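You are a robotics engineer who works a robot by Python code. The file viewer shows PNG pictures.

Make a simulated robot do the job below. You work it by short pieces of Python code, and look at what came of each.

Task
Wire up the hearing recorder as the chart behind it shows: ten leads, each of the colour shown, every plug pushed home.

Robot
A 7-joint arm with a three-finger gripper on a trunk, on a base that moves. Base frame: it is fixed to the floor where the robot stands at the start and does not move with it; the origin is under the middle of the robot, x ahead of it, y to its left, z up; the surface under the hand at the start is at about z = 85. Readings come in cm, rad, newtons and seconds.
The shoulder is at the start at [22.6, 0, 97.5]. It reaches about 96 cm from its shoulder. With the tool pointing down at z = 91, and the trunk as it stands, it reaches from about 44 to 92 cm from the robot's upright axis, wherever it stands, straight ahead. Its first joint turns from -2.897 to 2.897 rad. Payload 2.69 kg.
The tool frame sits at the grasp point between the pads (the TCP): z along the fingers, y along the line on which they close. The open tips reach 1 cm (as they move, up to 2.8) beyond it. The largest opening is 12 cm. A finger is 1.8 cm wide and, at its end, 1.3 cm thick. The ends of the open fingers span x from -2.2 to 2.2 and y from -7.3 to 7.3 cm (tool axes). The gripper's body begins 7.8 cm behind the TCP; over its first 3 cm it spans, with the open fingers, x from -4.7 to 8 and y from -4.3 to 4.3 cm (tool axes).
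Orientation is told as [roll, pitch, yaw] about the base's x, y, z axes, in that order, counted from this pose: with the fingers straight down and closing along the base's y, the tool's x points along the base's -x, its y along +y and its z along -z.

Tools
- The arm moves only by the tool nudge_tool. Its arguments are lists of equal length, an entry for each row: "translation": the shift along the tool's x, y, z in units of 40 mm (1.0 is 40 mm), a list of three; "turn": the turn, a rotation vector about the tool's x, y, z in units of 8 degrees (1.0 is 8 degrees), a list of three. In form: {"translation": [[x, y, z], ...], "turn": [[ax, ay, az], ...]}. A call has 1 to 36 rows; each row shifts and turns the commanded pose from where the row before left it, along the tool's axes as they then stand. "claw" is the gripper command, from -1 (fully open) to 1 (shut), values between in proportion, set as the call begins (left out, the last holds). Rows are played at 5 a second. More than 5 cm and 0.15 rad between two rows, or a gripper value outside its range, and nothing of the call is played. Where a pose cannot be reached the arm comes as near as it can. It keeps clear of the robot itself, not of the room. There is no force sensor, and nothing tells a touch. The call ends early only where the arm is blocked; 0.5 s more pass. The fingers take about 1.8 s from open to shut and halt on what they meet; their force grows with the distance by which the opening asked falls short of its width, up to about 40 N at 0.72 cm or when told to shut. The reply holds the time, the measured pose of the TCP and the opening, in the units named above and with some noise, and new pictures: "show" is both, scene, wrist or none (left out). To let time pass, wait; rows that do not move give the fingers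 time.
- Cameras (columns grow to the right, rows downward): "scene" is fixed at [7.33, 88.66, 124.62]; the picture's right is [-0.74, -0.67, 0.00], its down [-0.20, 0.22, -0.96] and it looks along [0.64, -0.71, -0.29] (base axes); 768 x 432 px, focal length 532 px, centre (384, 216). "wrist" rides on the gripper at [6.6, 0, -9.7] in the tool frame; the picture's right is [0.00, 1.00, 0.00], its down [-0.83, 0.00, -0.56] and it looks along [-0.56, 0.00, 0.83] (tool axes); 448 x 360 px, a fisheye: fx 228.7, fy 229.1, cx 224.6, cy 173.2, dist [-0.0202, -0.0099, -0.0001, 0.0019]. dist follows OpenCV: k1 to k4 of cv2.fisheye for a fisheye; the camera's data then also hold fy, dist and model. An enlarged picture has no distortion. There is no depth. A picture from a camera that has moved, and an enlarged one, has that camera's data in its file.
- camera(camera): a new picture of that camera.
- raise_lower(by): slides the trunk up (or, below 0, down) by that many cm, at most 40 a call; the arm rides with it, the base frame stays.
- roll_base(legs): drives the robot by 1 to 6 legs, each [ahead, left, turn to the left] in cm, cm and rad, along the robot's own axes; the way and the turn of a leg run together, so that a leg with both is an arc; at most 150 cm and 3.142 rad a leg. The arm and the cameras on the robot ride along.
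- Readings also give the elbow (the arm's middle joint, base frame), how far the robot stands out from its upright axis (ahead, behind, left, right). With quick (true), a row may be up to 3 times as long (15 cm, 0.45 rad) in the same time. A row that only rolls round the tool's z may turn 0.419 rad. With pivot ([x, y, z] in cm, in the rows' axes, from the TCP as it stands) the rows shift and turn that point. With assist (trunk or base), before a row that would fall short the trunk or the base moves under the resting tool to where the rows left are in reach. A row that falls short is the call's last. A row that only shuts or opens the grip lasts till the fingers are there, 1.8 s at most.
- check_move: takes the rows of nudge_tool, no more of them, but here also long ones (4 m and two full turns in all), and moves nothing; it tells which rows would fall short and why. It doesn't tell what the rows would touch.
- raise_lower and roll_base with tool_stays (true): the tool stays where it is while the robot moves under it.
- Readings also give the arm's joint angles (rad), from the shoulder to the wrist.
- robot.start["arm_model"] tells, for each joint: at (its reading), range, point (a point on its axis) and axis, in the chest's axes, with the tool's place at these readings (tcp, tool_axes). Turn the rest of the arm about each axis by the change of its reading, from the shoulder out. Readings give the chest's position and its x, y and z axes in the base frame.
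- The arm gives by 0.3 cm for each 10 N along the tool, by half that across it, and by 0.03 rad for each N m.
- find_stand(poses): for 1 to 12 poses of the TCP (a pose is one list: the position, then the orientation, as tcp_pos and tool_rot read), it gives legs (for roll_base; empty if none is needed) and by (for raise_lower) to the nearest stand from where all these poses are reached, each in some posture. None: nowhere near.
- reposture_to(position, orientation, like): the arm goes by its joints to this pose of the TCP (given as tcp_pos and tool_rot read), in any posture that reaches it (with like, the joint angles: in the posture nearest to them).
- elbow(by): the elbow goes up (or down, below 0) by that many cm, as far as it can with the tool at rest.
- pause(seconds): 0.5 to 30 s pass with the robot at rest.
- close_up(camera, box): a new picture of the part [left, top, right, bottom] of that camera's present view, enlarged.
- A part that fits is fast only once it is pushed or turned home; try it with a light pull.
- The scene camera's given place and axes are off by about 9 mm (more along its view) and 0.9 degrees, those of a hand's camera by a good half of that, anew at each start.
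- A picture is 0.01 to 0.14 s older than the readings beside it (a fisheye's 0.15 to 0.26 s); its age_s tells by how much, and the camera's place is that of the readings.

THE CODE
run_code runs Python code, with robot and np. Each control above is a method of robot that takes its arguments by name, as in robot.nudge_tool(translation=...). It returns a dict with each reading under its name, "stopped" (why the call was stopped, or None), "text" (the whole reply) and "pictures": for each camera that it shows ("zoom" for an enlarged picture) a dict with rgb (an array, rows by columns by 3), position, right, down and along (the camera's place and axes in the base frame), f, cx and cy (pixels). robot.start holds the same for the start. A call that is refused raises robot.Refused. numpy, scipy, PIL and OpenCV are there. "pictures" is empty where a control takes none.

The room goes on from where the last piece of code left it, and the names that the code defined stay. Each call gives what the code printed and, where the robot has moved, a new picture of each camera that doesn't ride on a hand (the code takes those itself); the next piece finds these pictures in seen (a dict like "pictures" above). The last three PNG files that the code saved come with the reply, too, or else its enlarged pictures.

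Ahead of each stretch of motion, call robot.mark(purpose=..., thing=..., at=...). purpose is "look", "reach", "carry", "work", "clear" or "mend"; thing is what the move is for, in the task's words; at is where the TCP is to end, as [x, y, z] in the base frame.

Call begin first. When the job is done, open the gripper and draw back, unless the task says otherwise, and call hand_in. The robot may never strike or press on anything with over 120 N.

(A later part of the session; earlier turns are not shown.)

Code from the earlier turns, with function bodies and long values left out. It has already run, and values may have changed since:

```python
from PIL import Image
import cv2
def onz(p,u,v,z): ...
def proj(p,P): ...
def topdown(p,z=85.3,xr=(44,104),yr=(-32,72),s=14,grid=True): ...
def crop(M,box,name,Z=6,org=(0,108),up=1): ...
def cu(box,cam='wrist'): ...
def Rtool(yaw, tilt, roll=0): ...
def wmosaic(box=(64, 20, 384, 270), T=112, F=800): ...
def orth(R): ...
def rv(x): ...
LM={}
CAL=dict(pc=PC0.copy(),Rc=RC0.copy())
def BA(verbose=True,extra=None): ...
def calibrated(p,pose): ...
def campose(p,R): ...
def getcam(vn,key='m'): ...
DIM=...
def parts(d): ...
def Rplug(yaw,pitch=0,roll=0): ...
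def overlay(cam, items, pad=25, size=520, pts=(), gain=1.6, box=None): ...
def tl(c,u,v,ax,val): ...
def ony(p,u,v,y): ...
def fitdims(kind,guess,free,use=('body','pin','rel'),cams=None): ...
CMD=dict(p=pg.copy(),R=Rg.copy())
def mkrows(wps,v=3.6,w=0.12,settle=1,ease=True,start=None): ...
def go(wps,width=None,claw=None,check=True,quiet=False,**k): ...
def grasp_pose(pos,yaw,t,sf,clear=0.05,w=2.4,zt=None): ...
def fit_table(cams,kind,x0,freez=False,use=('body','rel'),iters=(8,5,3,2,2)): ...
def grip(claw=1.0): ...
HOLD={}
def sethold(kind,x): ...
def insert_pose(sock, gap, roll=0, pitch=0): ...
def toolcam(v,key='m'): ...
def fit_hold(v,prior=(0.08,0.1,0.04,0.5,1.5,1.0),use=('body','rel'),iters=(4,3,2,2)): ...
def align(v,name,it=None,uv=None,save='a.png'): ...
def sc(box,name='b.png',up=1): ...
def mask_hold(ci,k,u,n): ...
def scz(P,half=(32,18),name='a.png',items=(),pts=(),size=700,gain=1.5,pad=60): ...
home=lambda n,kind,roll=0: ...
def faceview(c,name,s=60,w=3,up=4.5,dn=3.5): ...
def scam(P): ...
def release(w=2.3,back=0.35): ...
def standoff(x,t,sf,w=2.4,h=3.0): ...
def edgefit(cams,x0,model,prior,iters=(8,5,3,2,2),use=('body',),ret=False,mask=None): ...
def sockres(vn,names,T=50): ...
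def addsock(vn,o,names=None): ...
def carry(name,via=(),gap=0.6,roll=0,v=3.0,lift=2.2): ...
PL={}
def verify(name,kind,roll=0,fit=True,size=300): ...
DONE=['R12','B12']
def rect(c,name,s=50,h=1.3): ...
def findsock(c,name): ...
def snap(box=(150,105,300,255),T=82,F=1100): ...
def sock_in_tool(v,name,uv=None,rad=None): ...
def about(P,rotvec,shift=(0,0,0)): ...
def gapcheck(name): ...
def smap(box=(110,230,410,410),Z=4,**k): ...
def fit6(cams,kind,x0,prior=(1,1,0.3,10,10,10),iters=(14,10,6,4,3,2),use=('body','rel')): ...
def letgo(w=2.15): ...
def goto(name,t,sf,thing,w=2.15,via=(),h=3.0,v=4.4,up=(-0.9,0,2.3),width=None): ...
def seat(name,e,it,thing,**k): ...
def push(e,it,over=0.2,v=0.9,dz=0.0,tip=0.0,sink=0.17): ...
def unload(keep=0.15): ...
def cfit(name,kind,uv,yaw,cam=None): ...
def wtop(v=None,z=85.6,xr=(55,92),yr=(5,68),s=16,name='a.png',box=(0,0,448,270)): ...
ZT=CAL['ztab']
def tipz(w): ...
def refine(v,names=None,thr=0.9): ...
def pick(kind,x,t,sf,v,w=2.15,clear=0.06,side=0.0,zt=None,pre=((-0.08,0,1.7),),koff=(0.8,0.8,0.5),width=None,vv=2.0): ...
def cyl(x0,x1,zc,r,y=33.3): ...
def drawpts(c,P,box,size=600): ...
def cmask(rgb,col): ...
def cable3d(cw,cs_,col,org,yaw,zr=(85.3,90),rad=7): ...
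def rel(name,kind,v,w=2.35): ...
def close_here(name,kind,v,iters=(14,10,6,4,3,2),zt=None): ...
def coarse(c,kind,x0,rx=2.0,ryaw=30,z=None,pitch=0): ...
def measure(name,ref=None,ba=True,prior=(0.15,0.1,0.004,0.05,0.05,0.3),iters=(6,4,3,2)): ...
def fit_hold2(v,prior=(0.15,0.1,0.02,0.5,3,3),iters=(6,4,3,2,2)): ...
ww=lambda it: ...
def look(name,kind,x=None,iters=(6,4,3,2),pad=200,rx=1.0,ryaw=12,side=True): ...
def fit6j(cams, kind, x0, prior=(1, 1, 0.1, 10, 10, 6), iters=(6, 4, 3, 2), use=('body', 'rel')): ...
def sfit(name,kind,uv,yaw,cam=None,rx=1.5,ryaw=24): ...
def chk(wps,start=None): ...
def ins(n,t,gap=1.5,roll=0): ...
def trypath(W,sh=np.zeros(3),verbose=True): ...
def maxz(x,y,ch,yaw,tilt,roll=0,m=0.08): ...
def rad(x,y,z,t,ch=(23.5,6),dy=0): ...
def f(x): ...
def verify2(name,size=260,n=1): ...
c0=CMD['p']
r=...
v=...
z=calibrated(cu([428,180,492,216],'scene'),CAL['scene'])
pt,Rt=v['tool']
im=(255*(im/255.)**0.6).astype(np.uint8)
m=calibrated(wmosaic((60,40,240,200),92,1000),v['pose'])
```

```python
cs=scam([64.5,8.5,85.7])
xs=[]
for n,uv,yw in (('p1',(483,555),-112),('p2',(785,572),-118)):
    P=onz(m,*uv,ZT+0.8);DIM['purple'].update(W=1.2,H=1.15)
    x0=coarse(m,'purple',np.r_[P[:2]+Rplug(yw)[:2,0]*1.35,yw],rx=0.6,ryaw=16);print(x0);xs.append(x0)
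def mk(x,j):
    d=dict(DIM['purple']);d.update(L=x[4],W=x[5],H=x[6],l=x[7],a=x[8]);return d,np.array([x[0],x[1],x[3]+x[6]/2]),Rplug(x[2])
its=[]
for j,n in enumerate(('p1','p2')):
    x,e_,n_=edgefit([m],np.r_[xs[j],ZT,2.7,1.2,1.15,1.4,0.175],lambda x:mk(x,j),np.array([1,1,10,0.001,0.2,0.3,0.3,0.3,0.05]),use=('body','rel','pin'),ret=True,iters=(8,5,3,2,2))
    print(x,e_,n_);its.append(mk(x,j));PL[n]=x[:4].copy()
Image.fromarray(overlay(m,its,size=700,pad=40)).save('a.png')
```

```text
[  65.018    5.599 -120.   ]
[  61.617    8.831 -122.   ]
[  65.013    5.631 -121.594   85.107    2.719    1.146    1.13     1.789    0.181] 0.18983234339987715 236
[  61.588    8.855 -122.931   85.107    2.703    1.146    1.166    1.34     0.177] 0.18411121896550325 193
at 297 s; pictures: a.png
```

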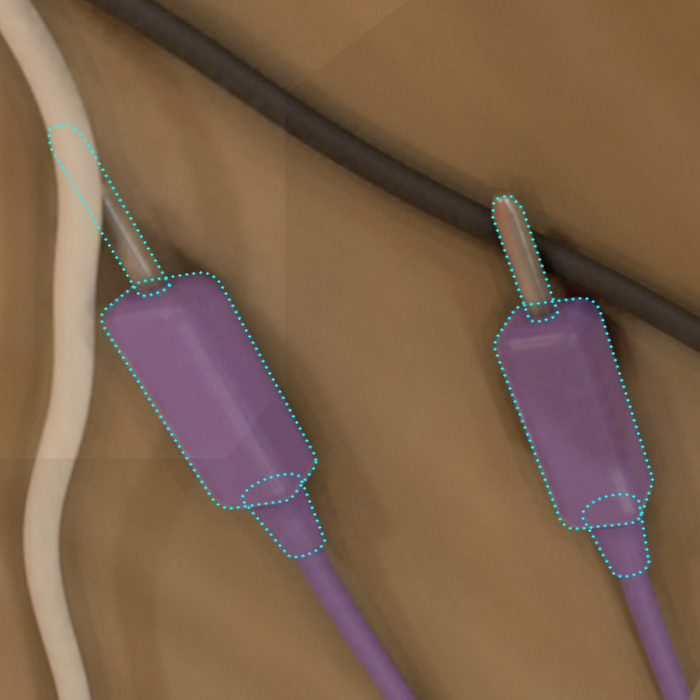

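```python
DIM['purple'].update(L=2.7,W=1.15,H=1.15,l=1.34,a=0.177)
vg=pick('black',PL['k3'],11,0.55,v,w=2.1,clear=0.02,width=2.1)
im=scz(np.r_[PL['k3'][:2],86.2]+[-1.2,-1.5,0],name='a.png',size=500,pad=170)
```

```text
t 298.1 tcp [59.53, 13.93, 88.15] err [0.2  0.07 0.02] [-3. -0. -5.] w 2.09 q [-1.15  1.88  1.36  2.47 -1.76 -1.57 -2.21] el [ 45.  45. 114.] ch 102.71
grip t 299.1 tcp [59.53, 13.93, 88.16] err [0.2  0.07 0.03] w 1.34 None
in hand: d [-0.077 -0.011  0.   ] roll,pitch,yaw [ 0.    -0.001 -0.084] res 0.53 132
grasp pose - plan [ 0.063 -0.086  0.051]
at 299 s; pictures: scene, g.png, a.png
```

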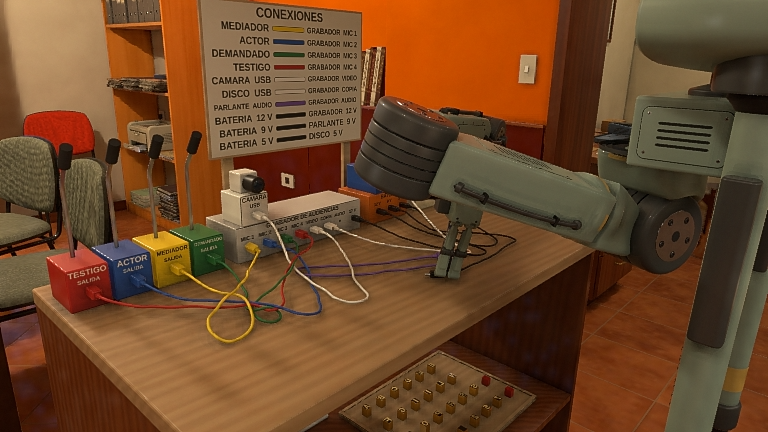

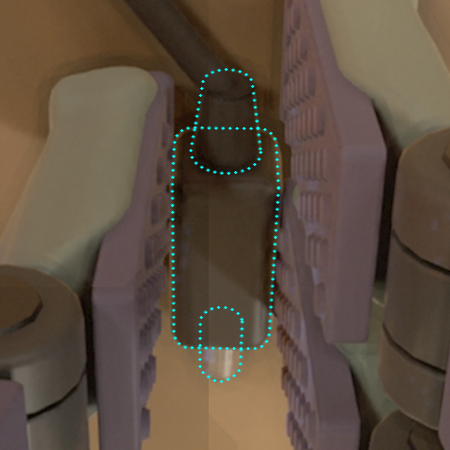

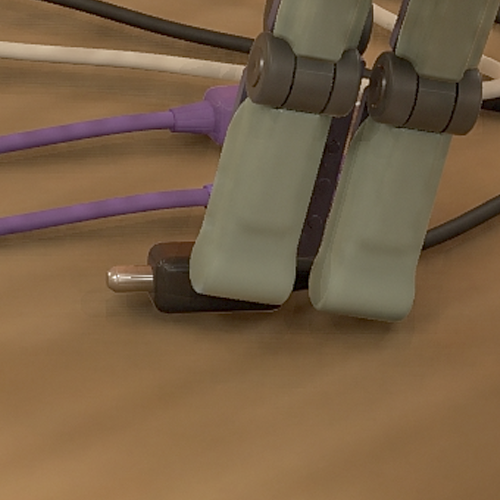

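```python
z=sc([440,215,536,269],'b.png')
print('sf',(HOLD['pos']-[-2.2,0,tipz(1.3)])@HOLD['R'][:,0])
c0=CMD['p'].copy();p,R=insert_pose(LM['P9'],1.55)
W=[(c0+[-0.8,-0.5,1.5],Rtool(49,10)),(c0+[-3,-2.5,4],Rtool(45,7)),([55.5,2,97],Rtool(35,8)),([59,-12,100],Rtool(18,10)),([70,-22,98],Rtool(4,11)),(p+[-5,0,2],R),(p,R)]
trypath(W)
```

```text
sf 0.4991476984820964
every row is in reach
    [59. 13. 90.] [-1.15  1.89  1.31  2.47 -1.83 -1.58 -2.21] 0.0 [ 45.  45. 115.]
    [56. 11. 92.] [-1.13  1.89  1.2   2.48 -1.95 -1.61 -2.19] 0.0 [ 45.  44. 115.]
    [56.  2. 97.] [-0.83  2.03  1.14  2.36 -2.08 -1.61 -2.23] 0.0 [ 52.  36. 120.]
    [ 59. -12. 100.] [-0.36  2.1   1.31  2.01 -2.   -1.63 -2.03] 0.0 [ 57.  23. 122.]
    [ 70. -22.  98.] [-0.05  2.    1.52  1.55 -1.81 -1.62 -1.58] 0.0 [ 61.  13. 118.]
    [ 81. -23.  93.] [ 0.06  1.87  1.64  1.19 -1.69 -1.55 -1.23] 0.0 [ 62.  10. 113.]
    [ 86. -23.  91.] [ 0.14  1.81  1.68  0.96 -1.66 -1.53 -1.08] 0.0 [ 62.   7. 111.]
at 299 s; pictures: scene, b.png
```

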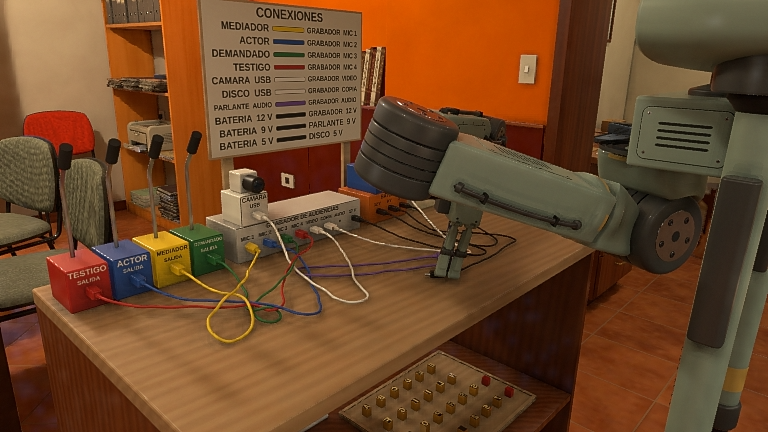

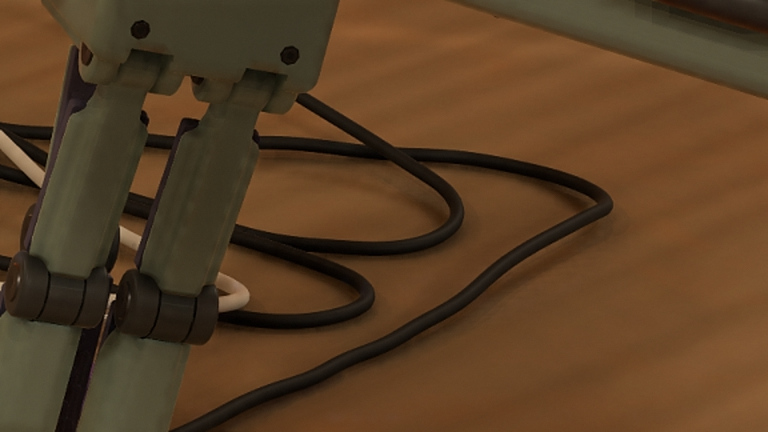

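```python
robot.mark(purpose='carry',thing='black plug to PARLANTE 9 V',at=p.round(1).tolist())
r=go([(c0+[-0.4,-0.5,2.0],Rtool(49,10.5)),([58.5,5,96],Rtool(38,10)),([62,-11,99.5],Rtool(18,10.5)),([73,-21.5,96.5],Rtool(4,11)),(p+[-1.2,0,0.15],R),(p,R)],v=3.5,settle=3)
if r: e,it,v=measure('P9',vg)
z=sc([395,160,491,214],'b.png')
```

```text
t 303.6 tcp [86.17, -23.16, 90.78] err [-0.05  0.17  0.18] [-3.  1. -3.] w 1.34 q [ 0.12  1.75  1.56  0.97 -1.54 -1.59 -1.08] el [ 62.   7. 109.] ch 102.72
in hand: d [-0.002  0.001 -0.   ] roll,pitch,yaw [ 0.001 -0.001 -0.163] res 0.49 133
socket off [ 0.116 -0.01 ] score 0.82
tip->socket (along, left, up) [ 0.657  0.009 -0.182] axis yaw,pitch deg [-0.31  -0.058]
at 304 s; pictures: scene, m.png, b.png
```

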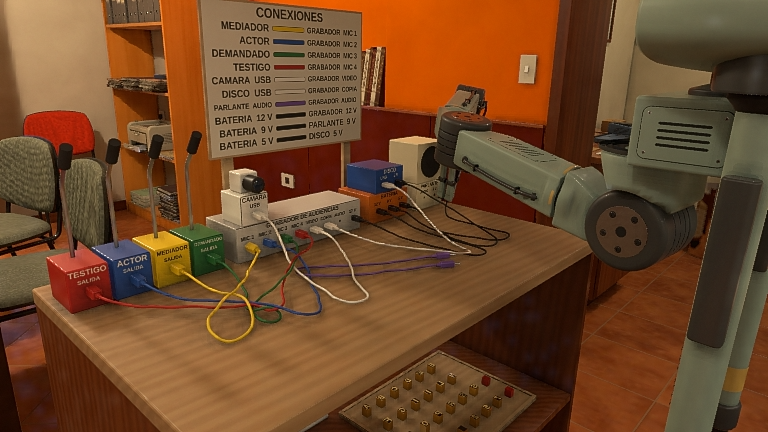

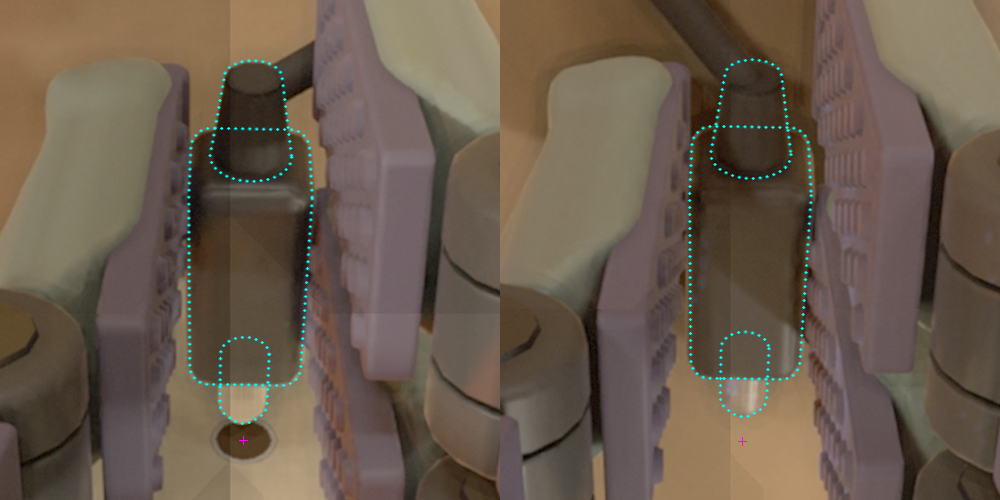

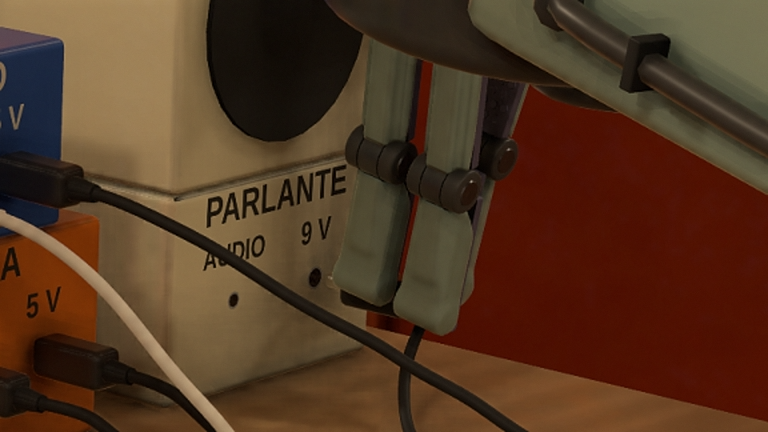

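```python
g,vh=seat('P9',e,it,'push black plug home in PARLANTE 9 V',over=0.35,tip=0.012,v=0.6)
z=sc([400,135,496,215],'b.png')
```

```text
t 305.1 stop None err [-0.49 -0.02  0.49] [ 2. 17.  1.] w 1.34
in hand: d [ 0.052 -0.002  0.   ] roll,pitch,yaw [ 0.001 -0.001 -0.125] res 0.4 126
front gap [ 0.118  0.009 -0.088] chest [1.0, 0.0005, 0.001]
at 305 s; pictures: scene, f.png, b.png
```

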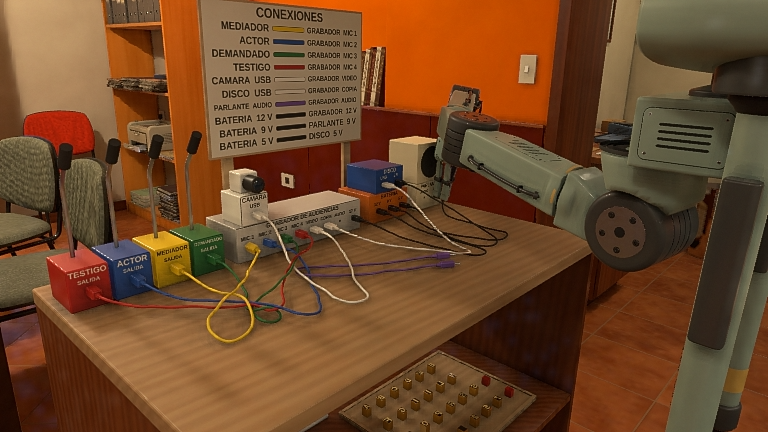

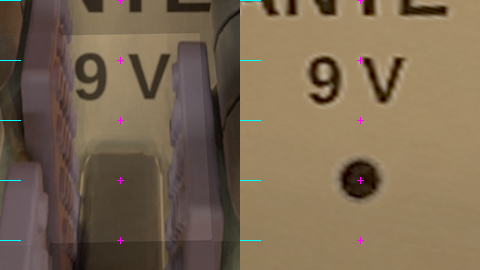

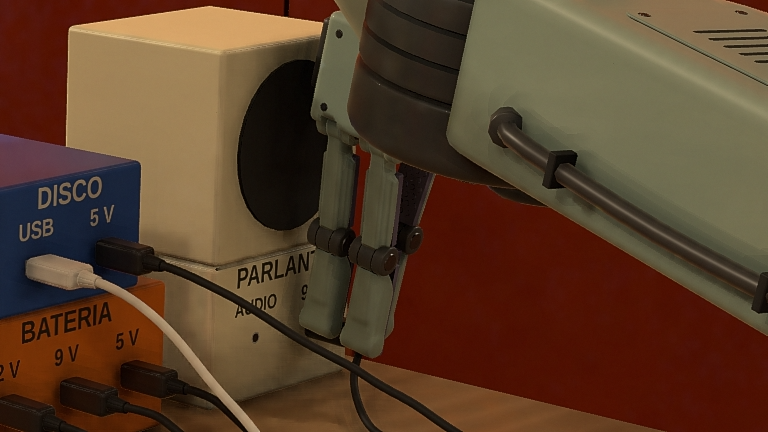

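```python
DONE.append('P9')
z=sc([280,248,344,284],'a.png')
z=sc([412,238,484,279],'b.png')
M=smap((230,200,560,330),4)
Image.fromarray(topdown(M,xr=(50,92),yr=(-28,48),s=17)).save('c.png')
```

```text
at 305 s; pictures: a.png, b.png, c.png
```

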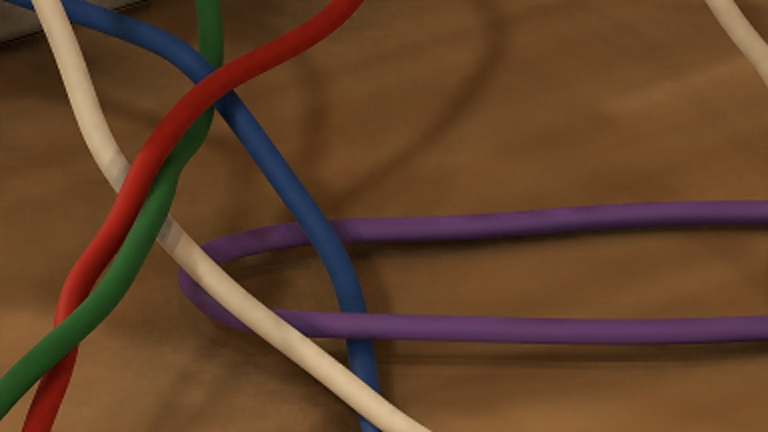

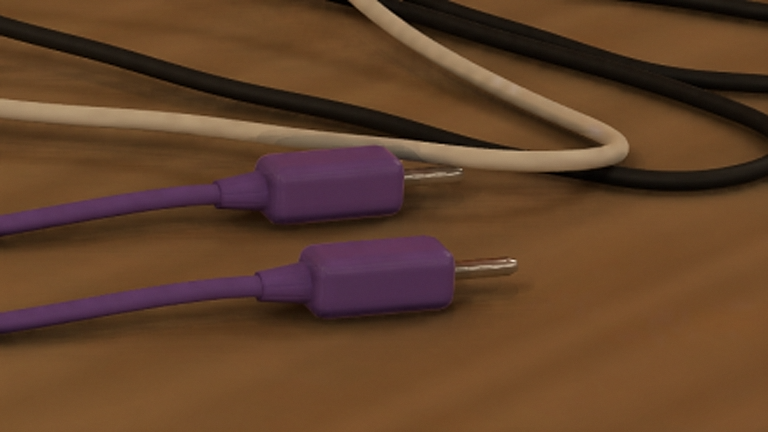

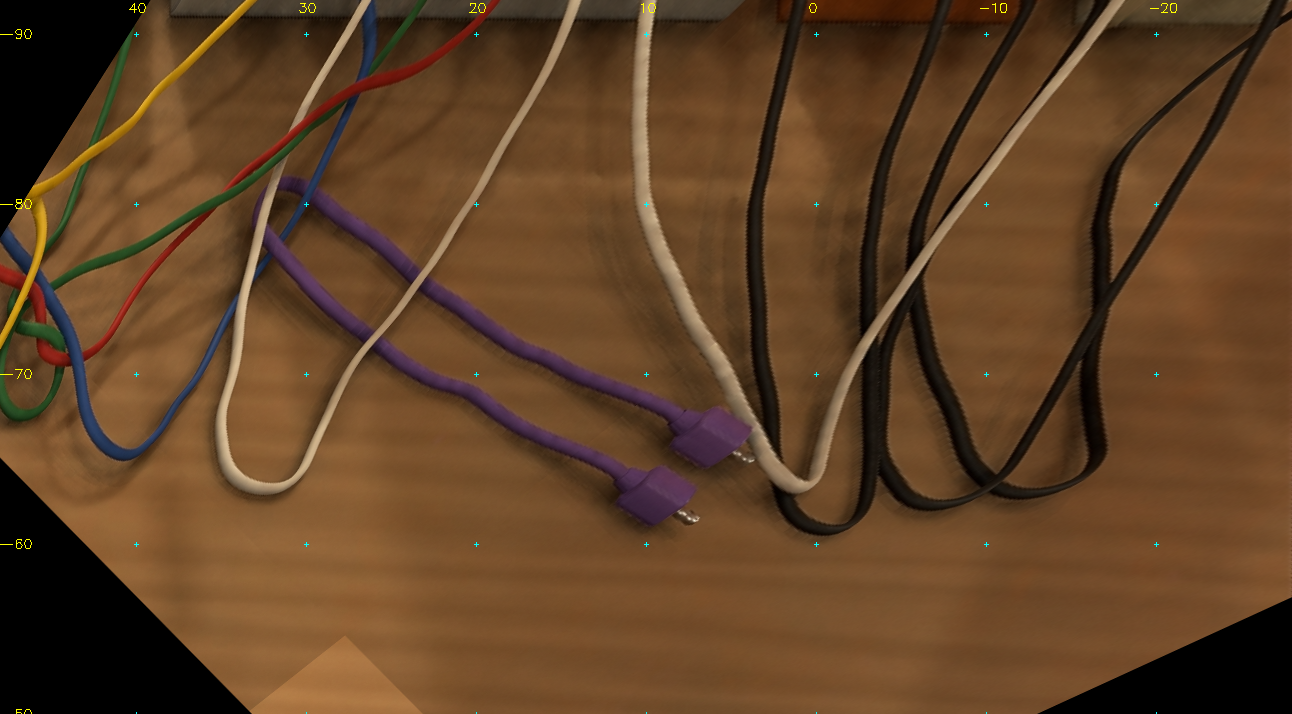

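```python
im=sfit('p2s','purple',(412+378/10.667,238+278/10.667),-123);print(PL['p2'],PL['p2s'])
robot.mark(purpose='clear',thing='black plug in PARLANTE 9 V',at=(CMD['p']+[-1.1,0,2.3]).round(1).tolist())
unload();letgo(2.1)
c0=CMD['p'].copy();p,R=standoff(PL['p2'],11,0.55,w=2.1);pg,Rg=grasp_pose([*PL['p2'][:2],0],PL['p2'][2],11,0.55,w=2.1)
robot.mark(purpose='reach',thing='purple plug',at=pg.round(1).tolist())
r=go([(c0+[-1.1,0,2.3],CMD['R']),(c0+[-5,0.5,5.5],Rtool(-8,11)),([73,-10,98.5],Rtool(-55,11)),([65,7,95.5],Rtool(-110,11)),(p,R)],v=4.4,w=0.145,settle=3)
if r:
    v=look('p2','purple');rel('p2','purple',v,2.1);print(v['tool'][0]-v['cmd'][0])
    Image.fromarray(np.hstack([verify2('P9'),verify2('DU')])).save('a.png')
```

```text
plug6 [  61.564    9.113   85.678 -122.012   -0.069   -3.503] res 0.22 139 lowest {'body': np.float64(-0.03), 'pin': np.float64(0.39), 'rel': np.float64(0.18)}
plug [  61.555    9.122 -122.259   85.107] res 0.38 139
[  61.588    8.855 -122.931   85.107] [  61.555    9.122 -122.259   85.107]
back 0.29
open t 306.1 w 2.06
t 310.4 tcp [63.89, 12.32, 91.35] err [0.14 0.13 0.16] [-6.  0. -2.] w 2.06 q [-1.09  1.59  1.25  2.15 -1.94 -1.72  1.02] el [ 47.  46. 105.] ch 103.02
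plug6 [  61.709    8.935   85.709 -122.77    -4.797    0.245] res 0.53 133 lowest {'body': np.float64(0.04), 'pin': np.float64(0.33), 'rel': np.float64(0.43)}
plug [  61.669    8.869 -122.787   85.107] res 0.67 136
sf 1.34 side -0.09 clear 3.24
[0.183 0.009 0.201]
    P9 depth 0.437 z 0.044 roll -0.5 pitch -1.0 yaw -0.0 res 0.15 n 14
    DU depth -0.080 z 0.205 roll -5.7 pitch -4.5 yaw 0.2 res 0.27 n 44
at 310 s; pictures: scene, l.png, a.png
```

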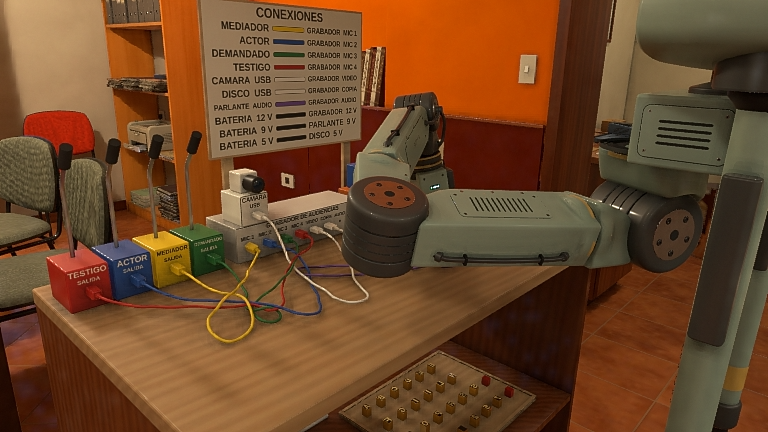

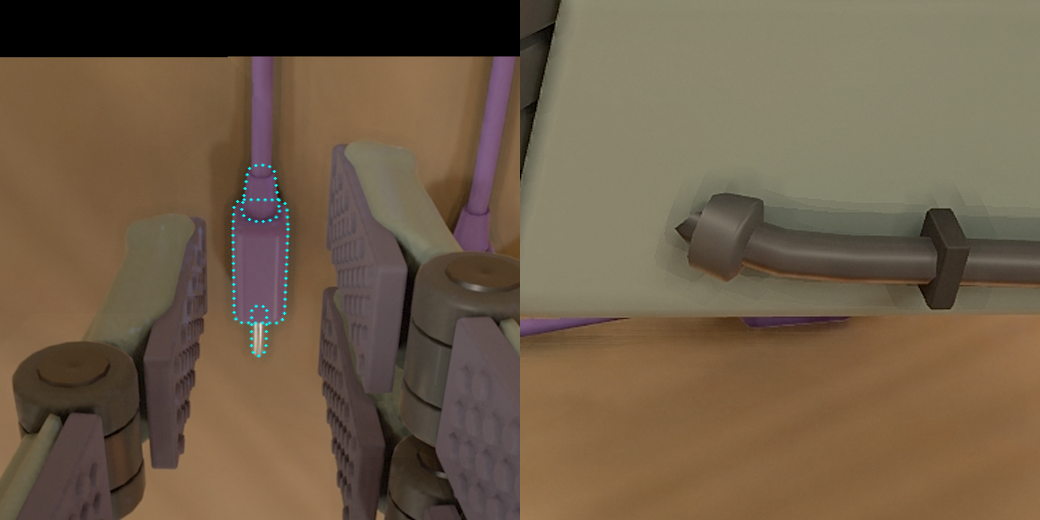

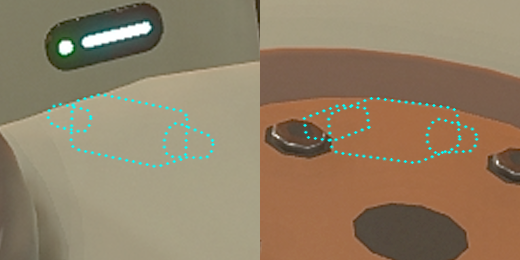

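```python
vg=pick('purple',PL['p2'],11,0.6,v,w=2.1,clear=0.0,koff=(0.8,0.8,0.7))
print('sf',(HOLD['pos']-[-2.2,0,tipz(1.25)])@HOLD['R'][:,0])
```

```text
t 311.5 tcp [63.41, 11.73, 88.1] err [0.12 0.12 0.1 ] [-6.  0. -4.] w 2.06 q [-1.1   1.54  1.33  2.2  -1.86 -1.68  1.01] el [ 47.  45. 103.] ch 103.56
grip t 312.5 tcp [63.38, 11.72, 88.14] err [0.09 0.11 0.14] w 1.21 None
in hand: d [-0.035 -0.01  -0.   ] roll,pitch,yaw [ 0.001 -0.001 -0.191] res 0.54 130
grasp pose - plan [-0.054  0.018 -0.033]
sf 0.5680146183610566
at 313 s; pictures: scene, g.png
```

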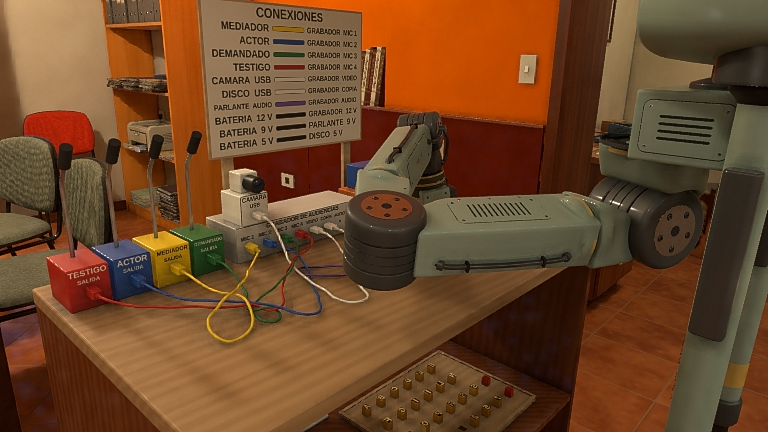

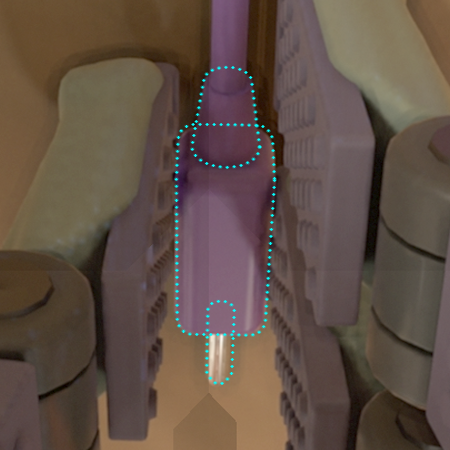

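```python
c0=CMD['p'].copy()
robot.mark(purpose='carry',thing='draw purple lead out and on to PARLANTE AUDIO',at=insert_pose(LM['PA'],1.95)[0].round(1).tolist())
r=go([(c0+[-0.3,-0.6,2.2],CMD['R']),([61.5,4,95],Rtool(-120,15)),([59.5,-8,99],Rtool(-115,21))],v=2.6,settle=2)
M=smap((230,200,520,330),4)
crop(M,(250,220,500,320),'b.png',Z=4,org=(230,200))
```

```text
t 315.2 tcp [59.58, -7.92, 99.05] err [0.08 0.08 0.05] [-2. -1. -0.] w 1.21 q [-0.66  1.76  1.16  2.08 -2.12 -1.5   0.49] el [ 58.  34. 111.] ch 102.83
at 315 s; pictures: scene, b.png
```

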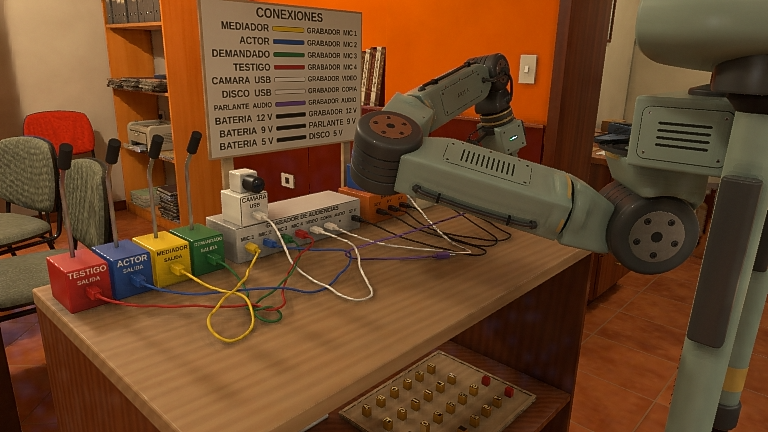

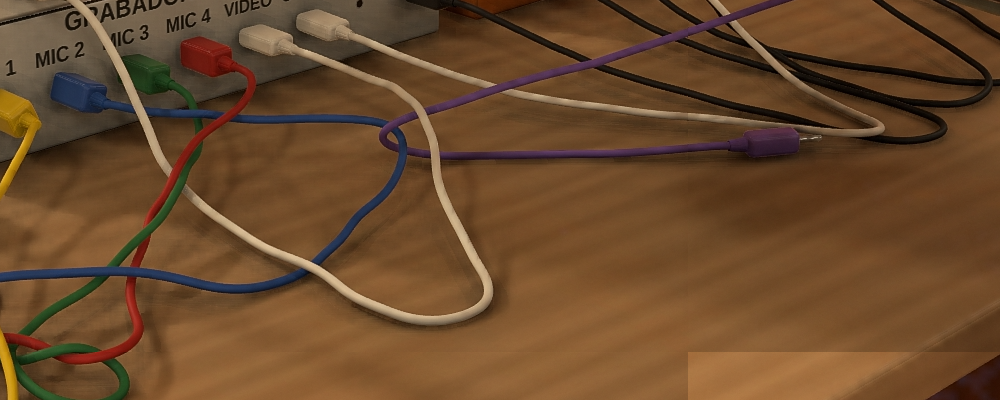

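```python
r=go([([58,-20,103],Rtool(-112,24))],v=2.0,settle=2)
M=smap((230,200,520,330),4)
crop(M,(250,220,500,320),'b.png',Z=4,org=(230,200))
v_=snap(box=(150,105,300,262),T=85);it_=fit_hold2(v_);Image.fromarray(overlay(toolcam(v_),[it_],size=400,pad=60)).save('g.png')
```

```text
t 317.3 tcp [57.99, -19.82, 103.16] err [-0.01  0.18  0.16] [-5.  1. -1.] w 1.21 q [-0.36  1.88  1.2   1.89 -2.12 -1.41  0.31] el [ 61.  24. 115.] ch 102.63
in hand6: d [ 0.075 -0.005  0.   ] roll,pitch,yaw [-0.019 -2.177 -0.67 ] res 0.47 127
at 317 s; pictures: scene, b.png, g.png
```

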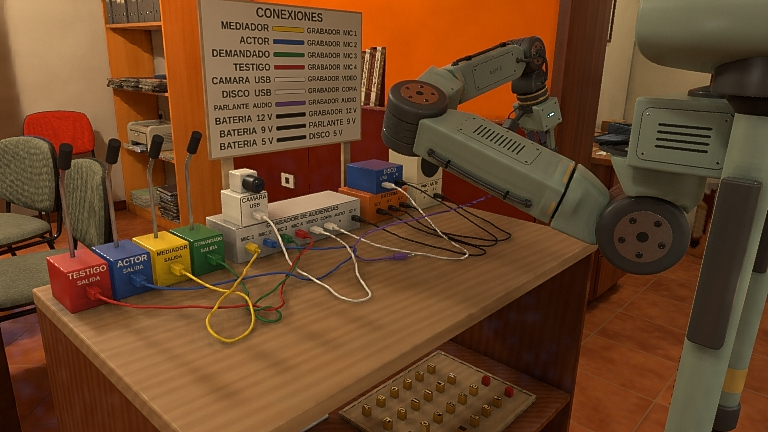

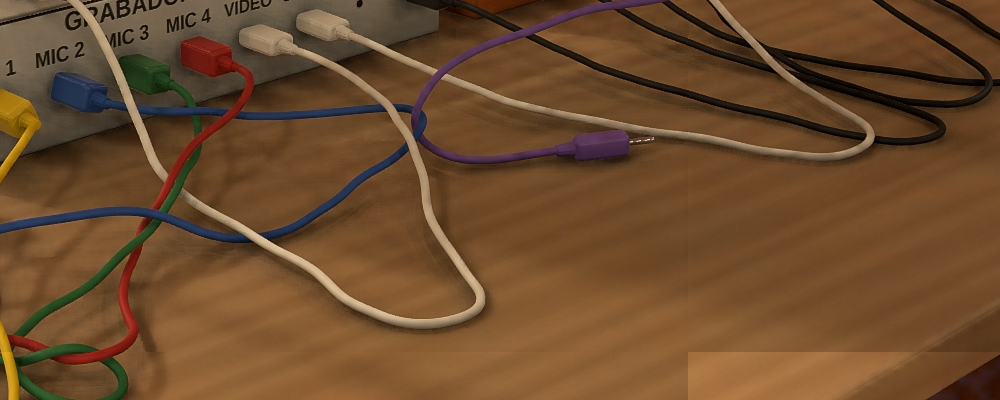

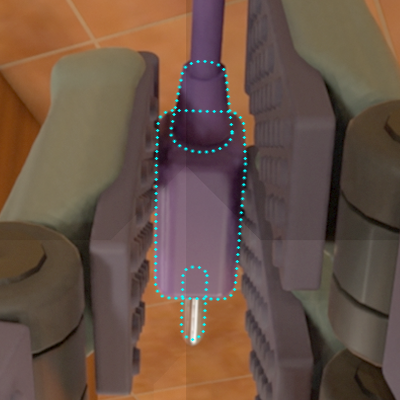

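```python
r=go([([57.5,-34,109],Rtool(-108,27))],v=2.0,settle=2)
M=smap((230,200,520,330),4)
crop(M,(250,210,500,320),'b.png',Z=4,org=(230,200))
```

```text
t 319.9 tcp [57.53, -33.77, 109.21] err [0.03 0.23 0.21] [-1.  0. -8.] w 1.21 q [ 0.06  1.9   1.2   1.48 -2.   -1.49  0.2 ] el [ 61.   9. 116.] ch 102.82
at 320 s; pictures: scene, b.png
```

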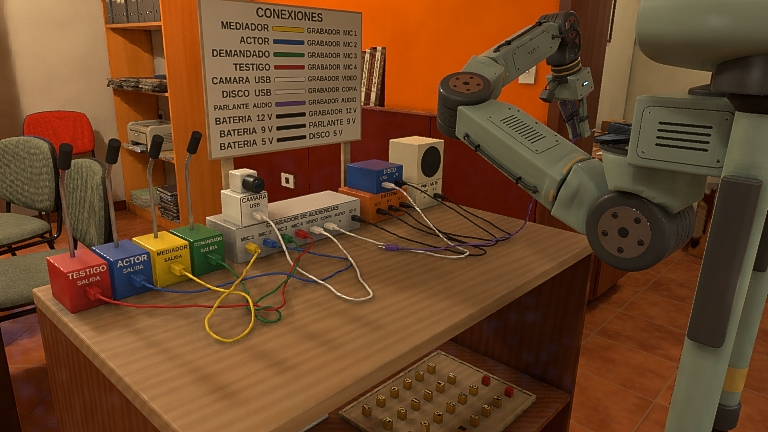

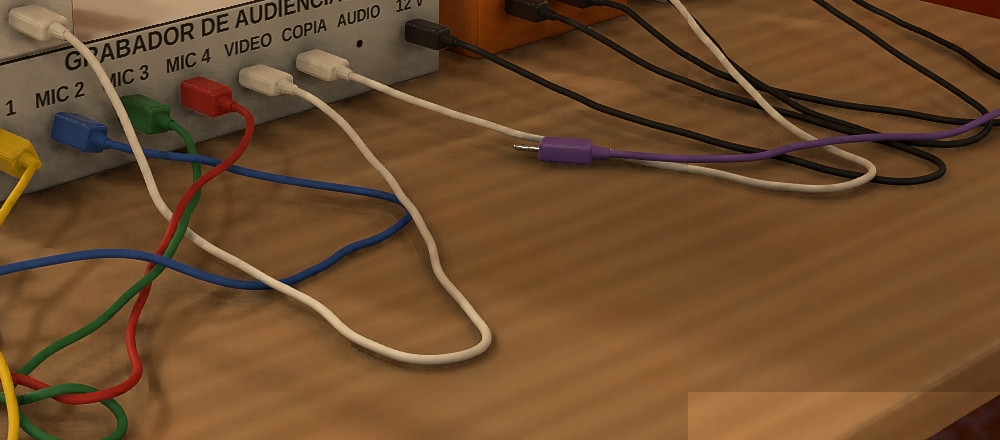

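```python
z=sc([364,230,428,266],'b.png')
im=sfit('p1','purple',(250+566/4,210+151/4),55)
M=smap((300,190,560,300),4)
Image.fromarray(topdown(M,xr=(52,92),yr=(-32,30),s=18)).save('c.png')
Image.fromarray(np.hstack([im]+[verify2(n) for n in ('P9','DU','MIC2','ACT')])).save('a.png')
```

```text
plug6 [77.057 11.78  85.682 30.819 -0.797  3.535] res 0.27 142 lowest {'body': np.float64(-0.02), 'pin': np.float64(0.38), 'rel': np.float64(0.21)}
plug [77.071 11.786 32.788 85.107] res 0.44 144
    P9 depth -0.015 z 0.000 roll -2.6 pitch 2.0 yaw 0.1 res 0.26 n 129
    DU depth -0.027 z -0.004 roll 0.1 pitch 2.1 yaw 0.5 res 0.23 n 124
  MIC2 depth -0.098 z 0.023 roll 1.7 pitch -0.8 yaw -0.9 res 0.28 n 129
   ACT depth -0.071 z 0.021 roll 0.0 pitch 0.8 yaw 1.3 res 0.36 n 132
at 320 s; pictures: b.png, c.png, a.png
```

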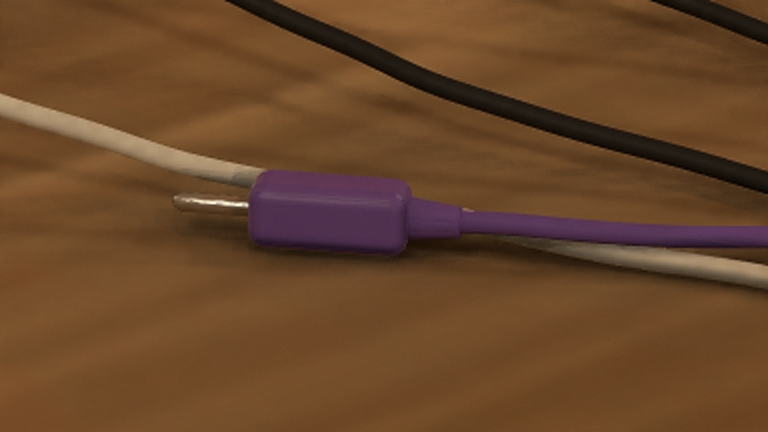

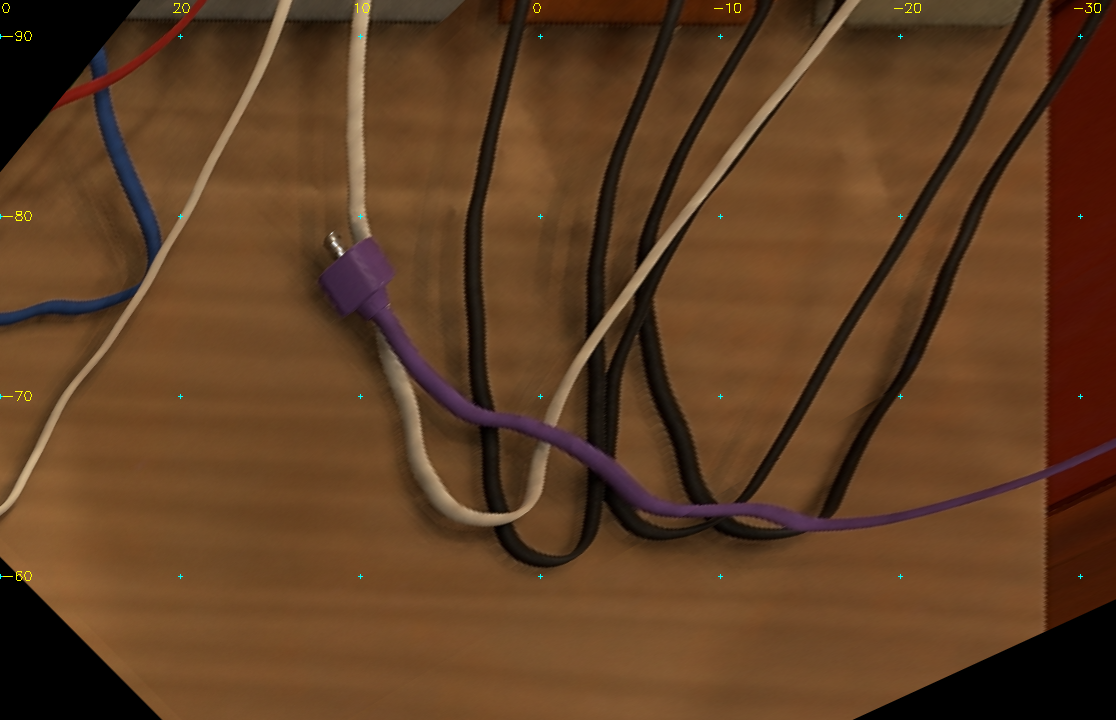

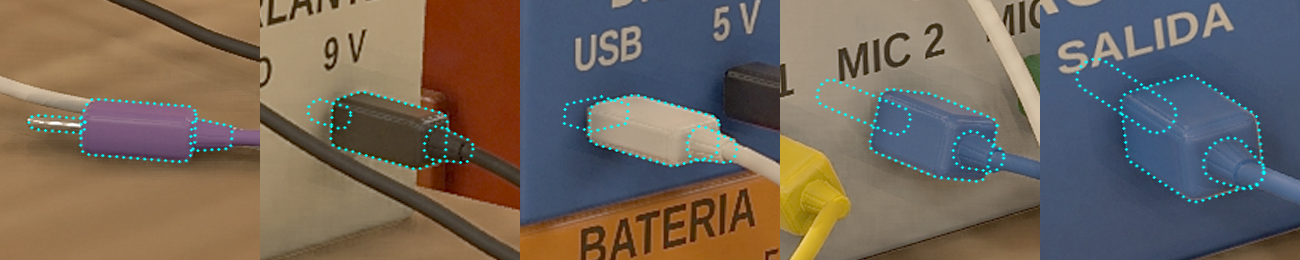

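```python
p,R=insert_pose(LM['PA'],1.34+0.6);print(p)
robot.mark(purpose='carry',thing='purple plug to PARLANTE AUDIO',at=p.round(1).tolist())
r=go([([63,-30,104],Rtool(-68,20)),([72,-24,98.5],Rtool(-26,14)),(p+[-5.5,-0.6,3.2],Rtool(-4,11)),(p+[-1.2,0,0.2],R),(p,R)],v=3.4,w=0.14,settle=3)
if r: e,it,v=measure('PA',vg)
z=sc([408,178,472,214],'b.png')
```

```text
[ 85.794 -18.928  90.553]
t 324.1 tcp [85.98, -18.89, 90.48] err [ 0.19  0.04 -0.07] [ 1. -2. -3.] w 1.24 q [-0.02  1.77  1.56  1.15 -1.57 -1.58 -1.12] el [ 63.  12. 110.] ch 102.71
  PA [-0.06 -0.02]; pose fix [0.007 0.055 0.008] tool-cmd [ 0.147  0.096 -0.003]
in hand: d [-0.005 -0.01  -0.   ] roll,pitch,yaw [ 0.001 -0.001 -0.246] res 0.67 126
socket off [-0.002  0.002] score 0.92
tip->socket (along, left, up) [ 0.455 -0.075 -0.005] axis yaw,pitch deg [-0.392  0.116]
at 324 s; pictures: scene, m.png, b.png
```

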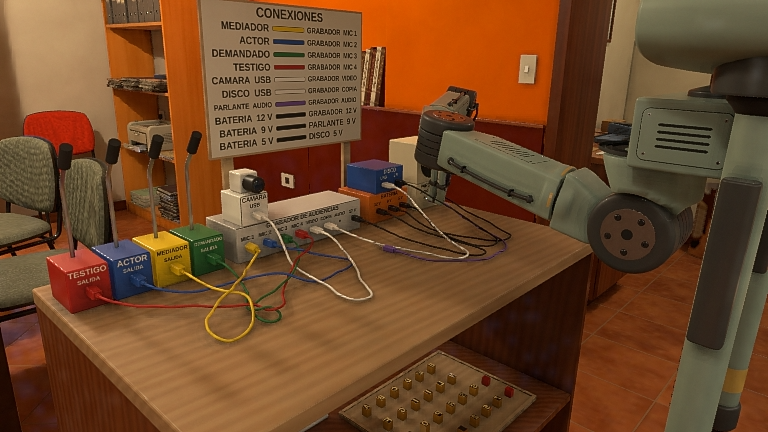

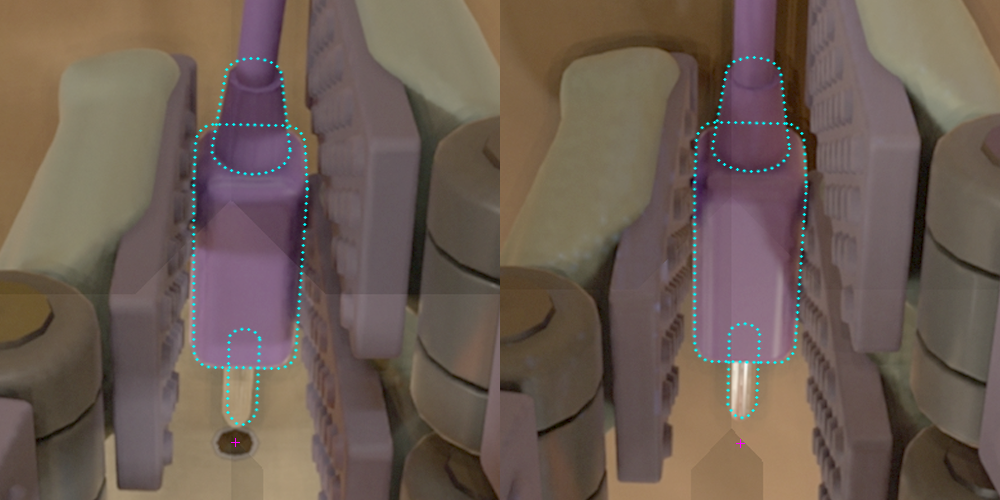

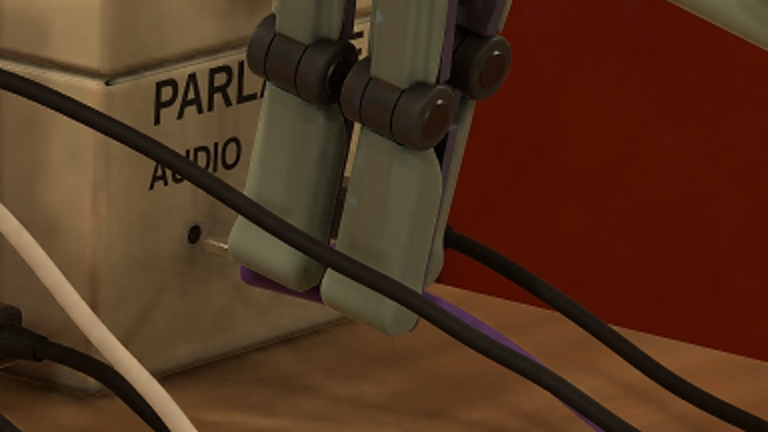

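```python
def crosscheck(name,it,v,sz=700):
    zs=scam(LM[name]);pt,Rt=v['tool'];itw=(it[0],pt+Rt@it[1],Rt@it[2]);u=proj(zs,LM[name])[0]
    a=overlay(zs,[itw],pts=[LM[name]],size=sz,gain=1.7,pad=0,box=[u[0]-25,u[1]-35,u[0]+65,u[1]+55])
    b=overlay(zs,[],size=sz,gain=1.7,pad=0,box=[u[0]-25,u[1]-35,u[0]+65,u[1]+55])
    Image.fromarray(np.hstack([a,b])).save('a.png')
crosscheck('PA',it,v,600)
c=toolcam(v);d=it[0]
model=lambda x:(d,it[1]+it[2]@[x[0],x[1],0],it[2]@Rplug(x[2]))
print(edgefit([c],np.zeros(3),model,np.array([0.1,0.1,2]),use=('body','rel','pin'),ret=True,iters=(4,3,2,2)))
```

```text
(array([ 0.003, -0.043, -1.161]), np.float64(0.47907678815241406), 144)
at 324 s; pictures: a.png
```

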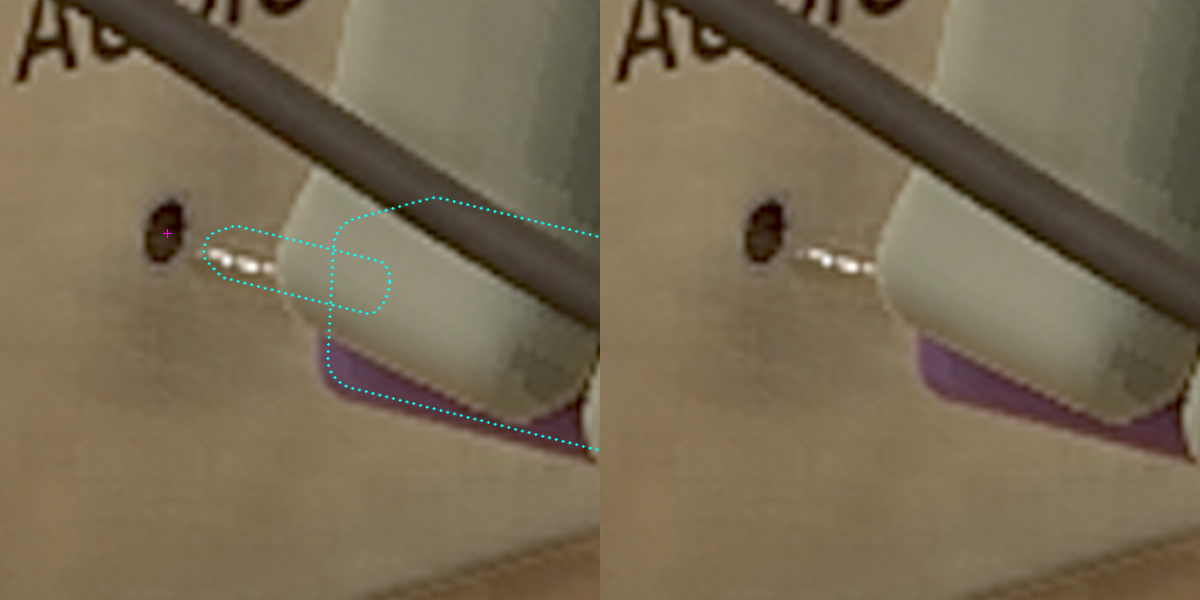

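```python
def joint(name,it,v,prior=(0.15,0.1,0.15,0.5,2,2)):
    zs=scam(LM[name]);pt,Rt=v['tool'];cw=calibrated(v['m'],v['pose']);d=it[0]
    u,s_,off=findsock(zs,name);print('scene socket off',off,s_)
    if u is not None and s_>0.7:
        du=u-proj(zs,LM[name])[0];zs=dict(zs);zs['cx']+=du[0];zs['cy']+=du[1]
    P0=pt+Rt@it[1];R0_=Rt@it[2]
    model=lambda x:(d,P0+R0_@x[:3],R0_@Rplug(x[5],x[4],x[3]))
    x,e_,n_=edgefit([cw,zs],np.zeros(6),model,np.array(prior),use=('body','rel','pin'),ret=True,iters=(4,3,2,2));print(x,e_,n_)
    itw=model(x);uu=proj(zs,LM[name])[0]
    a=overlay(zs,[itw],pts=[LM[name]],size=500,gain=1.7,pad=0,box=[uu[0]-25,uu[1]-35,uu[0]+65,uu[1]+55])
    b=overlay(cw,[itw],pts=[LM[name]],size=500,gain=1.7,pad=45)
    Image.fromarray(np.hstack([a,b])).save('a.png')
    return (d,Rt.T@(itw[1]-pt),Rt.T@itw[2])
itj=joint('PA',it,v);ej,_=align(v,'PA',it=itj,save='m.png')
```

```text
scene socket off [0.019 0.015] 0.9383371472358704
[ 0.096 -0.041 -0.092 -0.044  0.333 -1.123] 0.4185751733955701 221
socket off [-0.002  0.002] score 0.92
tip->socket (along, left, up) [ 0.36  -0.007  0.079] axis yaw,pitch deg [-1.516  0.447]
at 324 s; pictures: a.png, m.png
```

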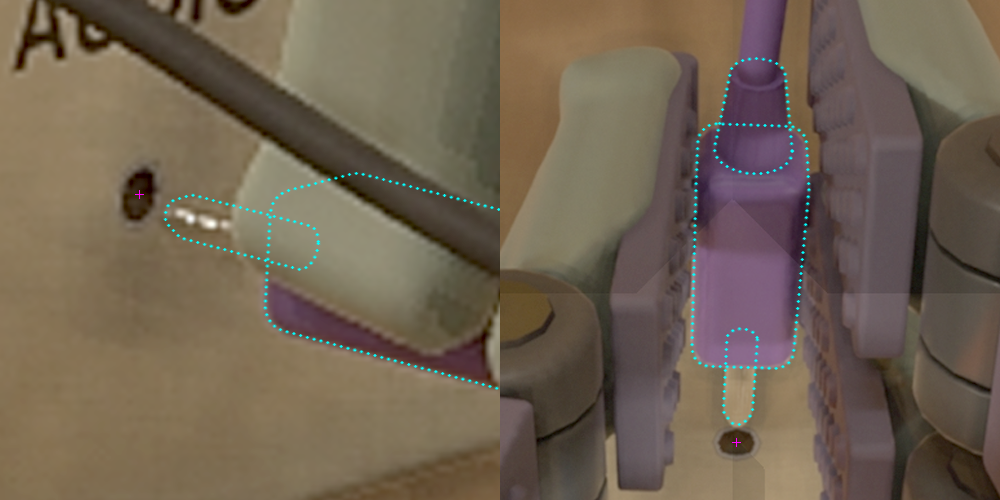

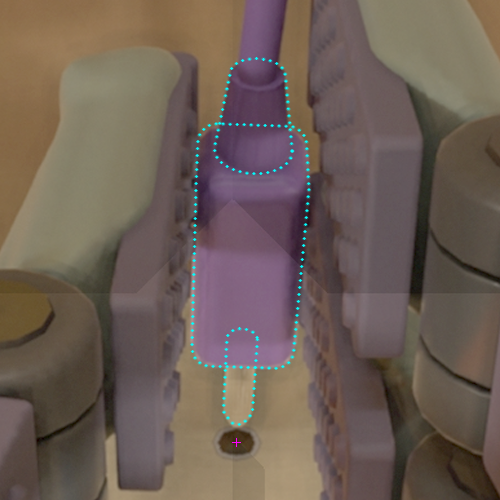

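```python
ej[1]-=0.015
g,vh=seat('PA',ej,itj,'push purple plug home in PARLANTE AUDIO',over=0.4,tip=0.011,v=0.5)
crosscheck('PA',fit_hold(vh,prior=(0.2,0.1,0.004,0.05,0.05,0.3)),vh,500)
z=sc([364,230,428,266],'b.png')
```

```text
t 325.9 stop None err [-0.25  0.07  0.24] [ 1. 13.  3.] w 1.18
in hand: d [ 0.005  0.    -0.   ] roll,pitch,yaw [ 0.    -0.     0.052] res 0.71 130
front gap [-0.004  0.017 -0.098] chest [1.0, 0.0006, 0.0006]
in hand: d [ 0.005 -0.    -0.   ] roll,pitch,yaw [ 0.    -0.     0.054] res 0.7 130
at 326 s; pictures: scene, f.png, a.png, b.png
```

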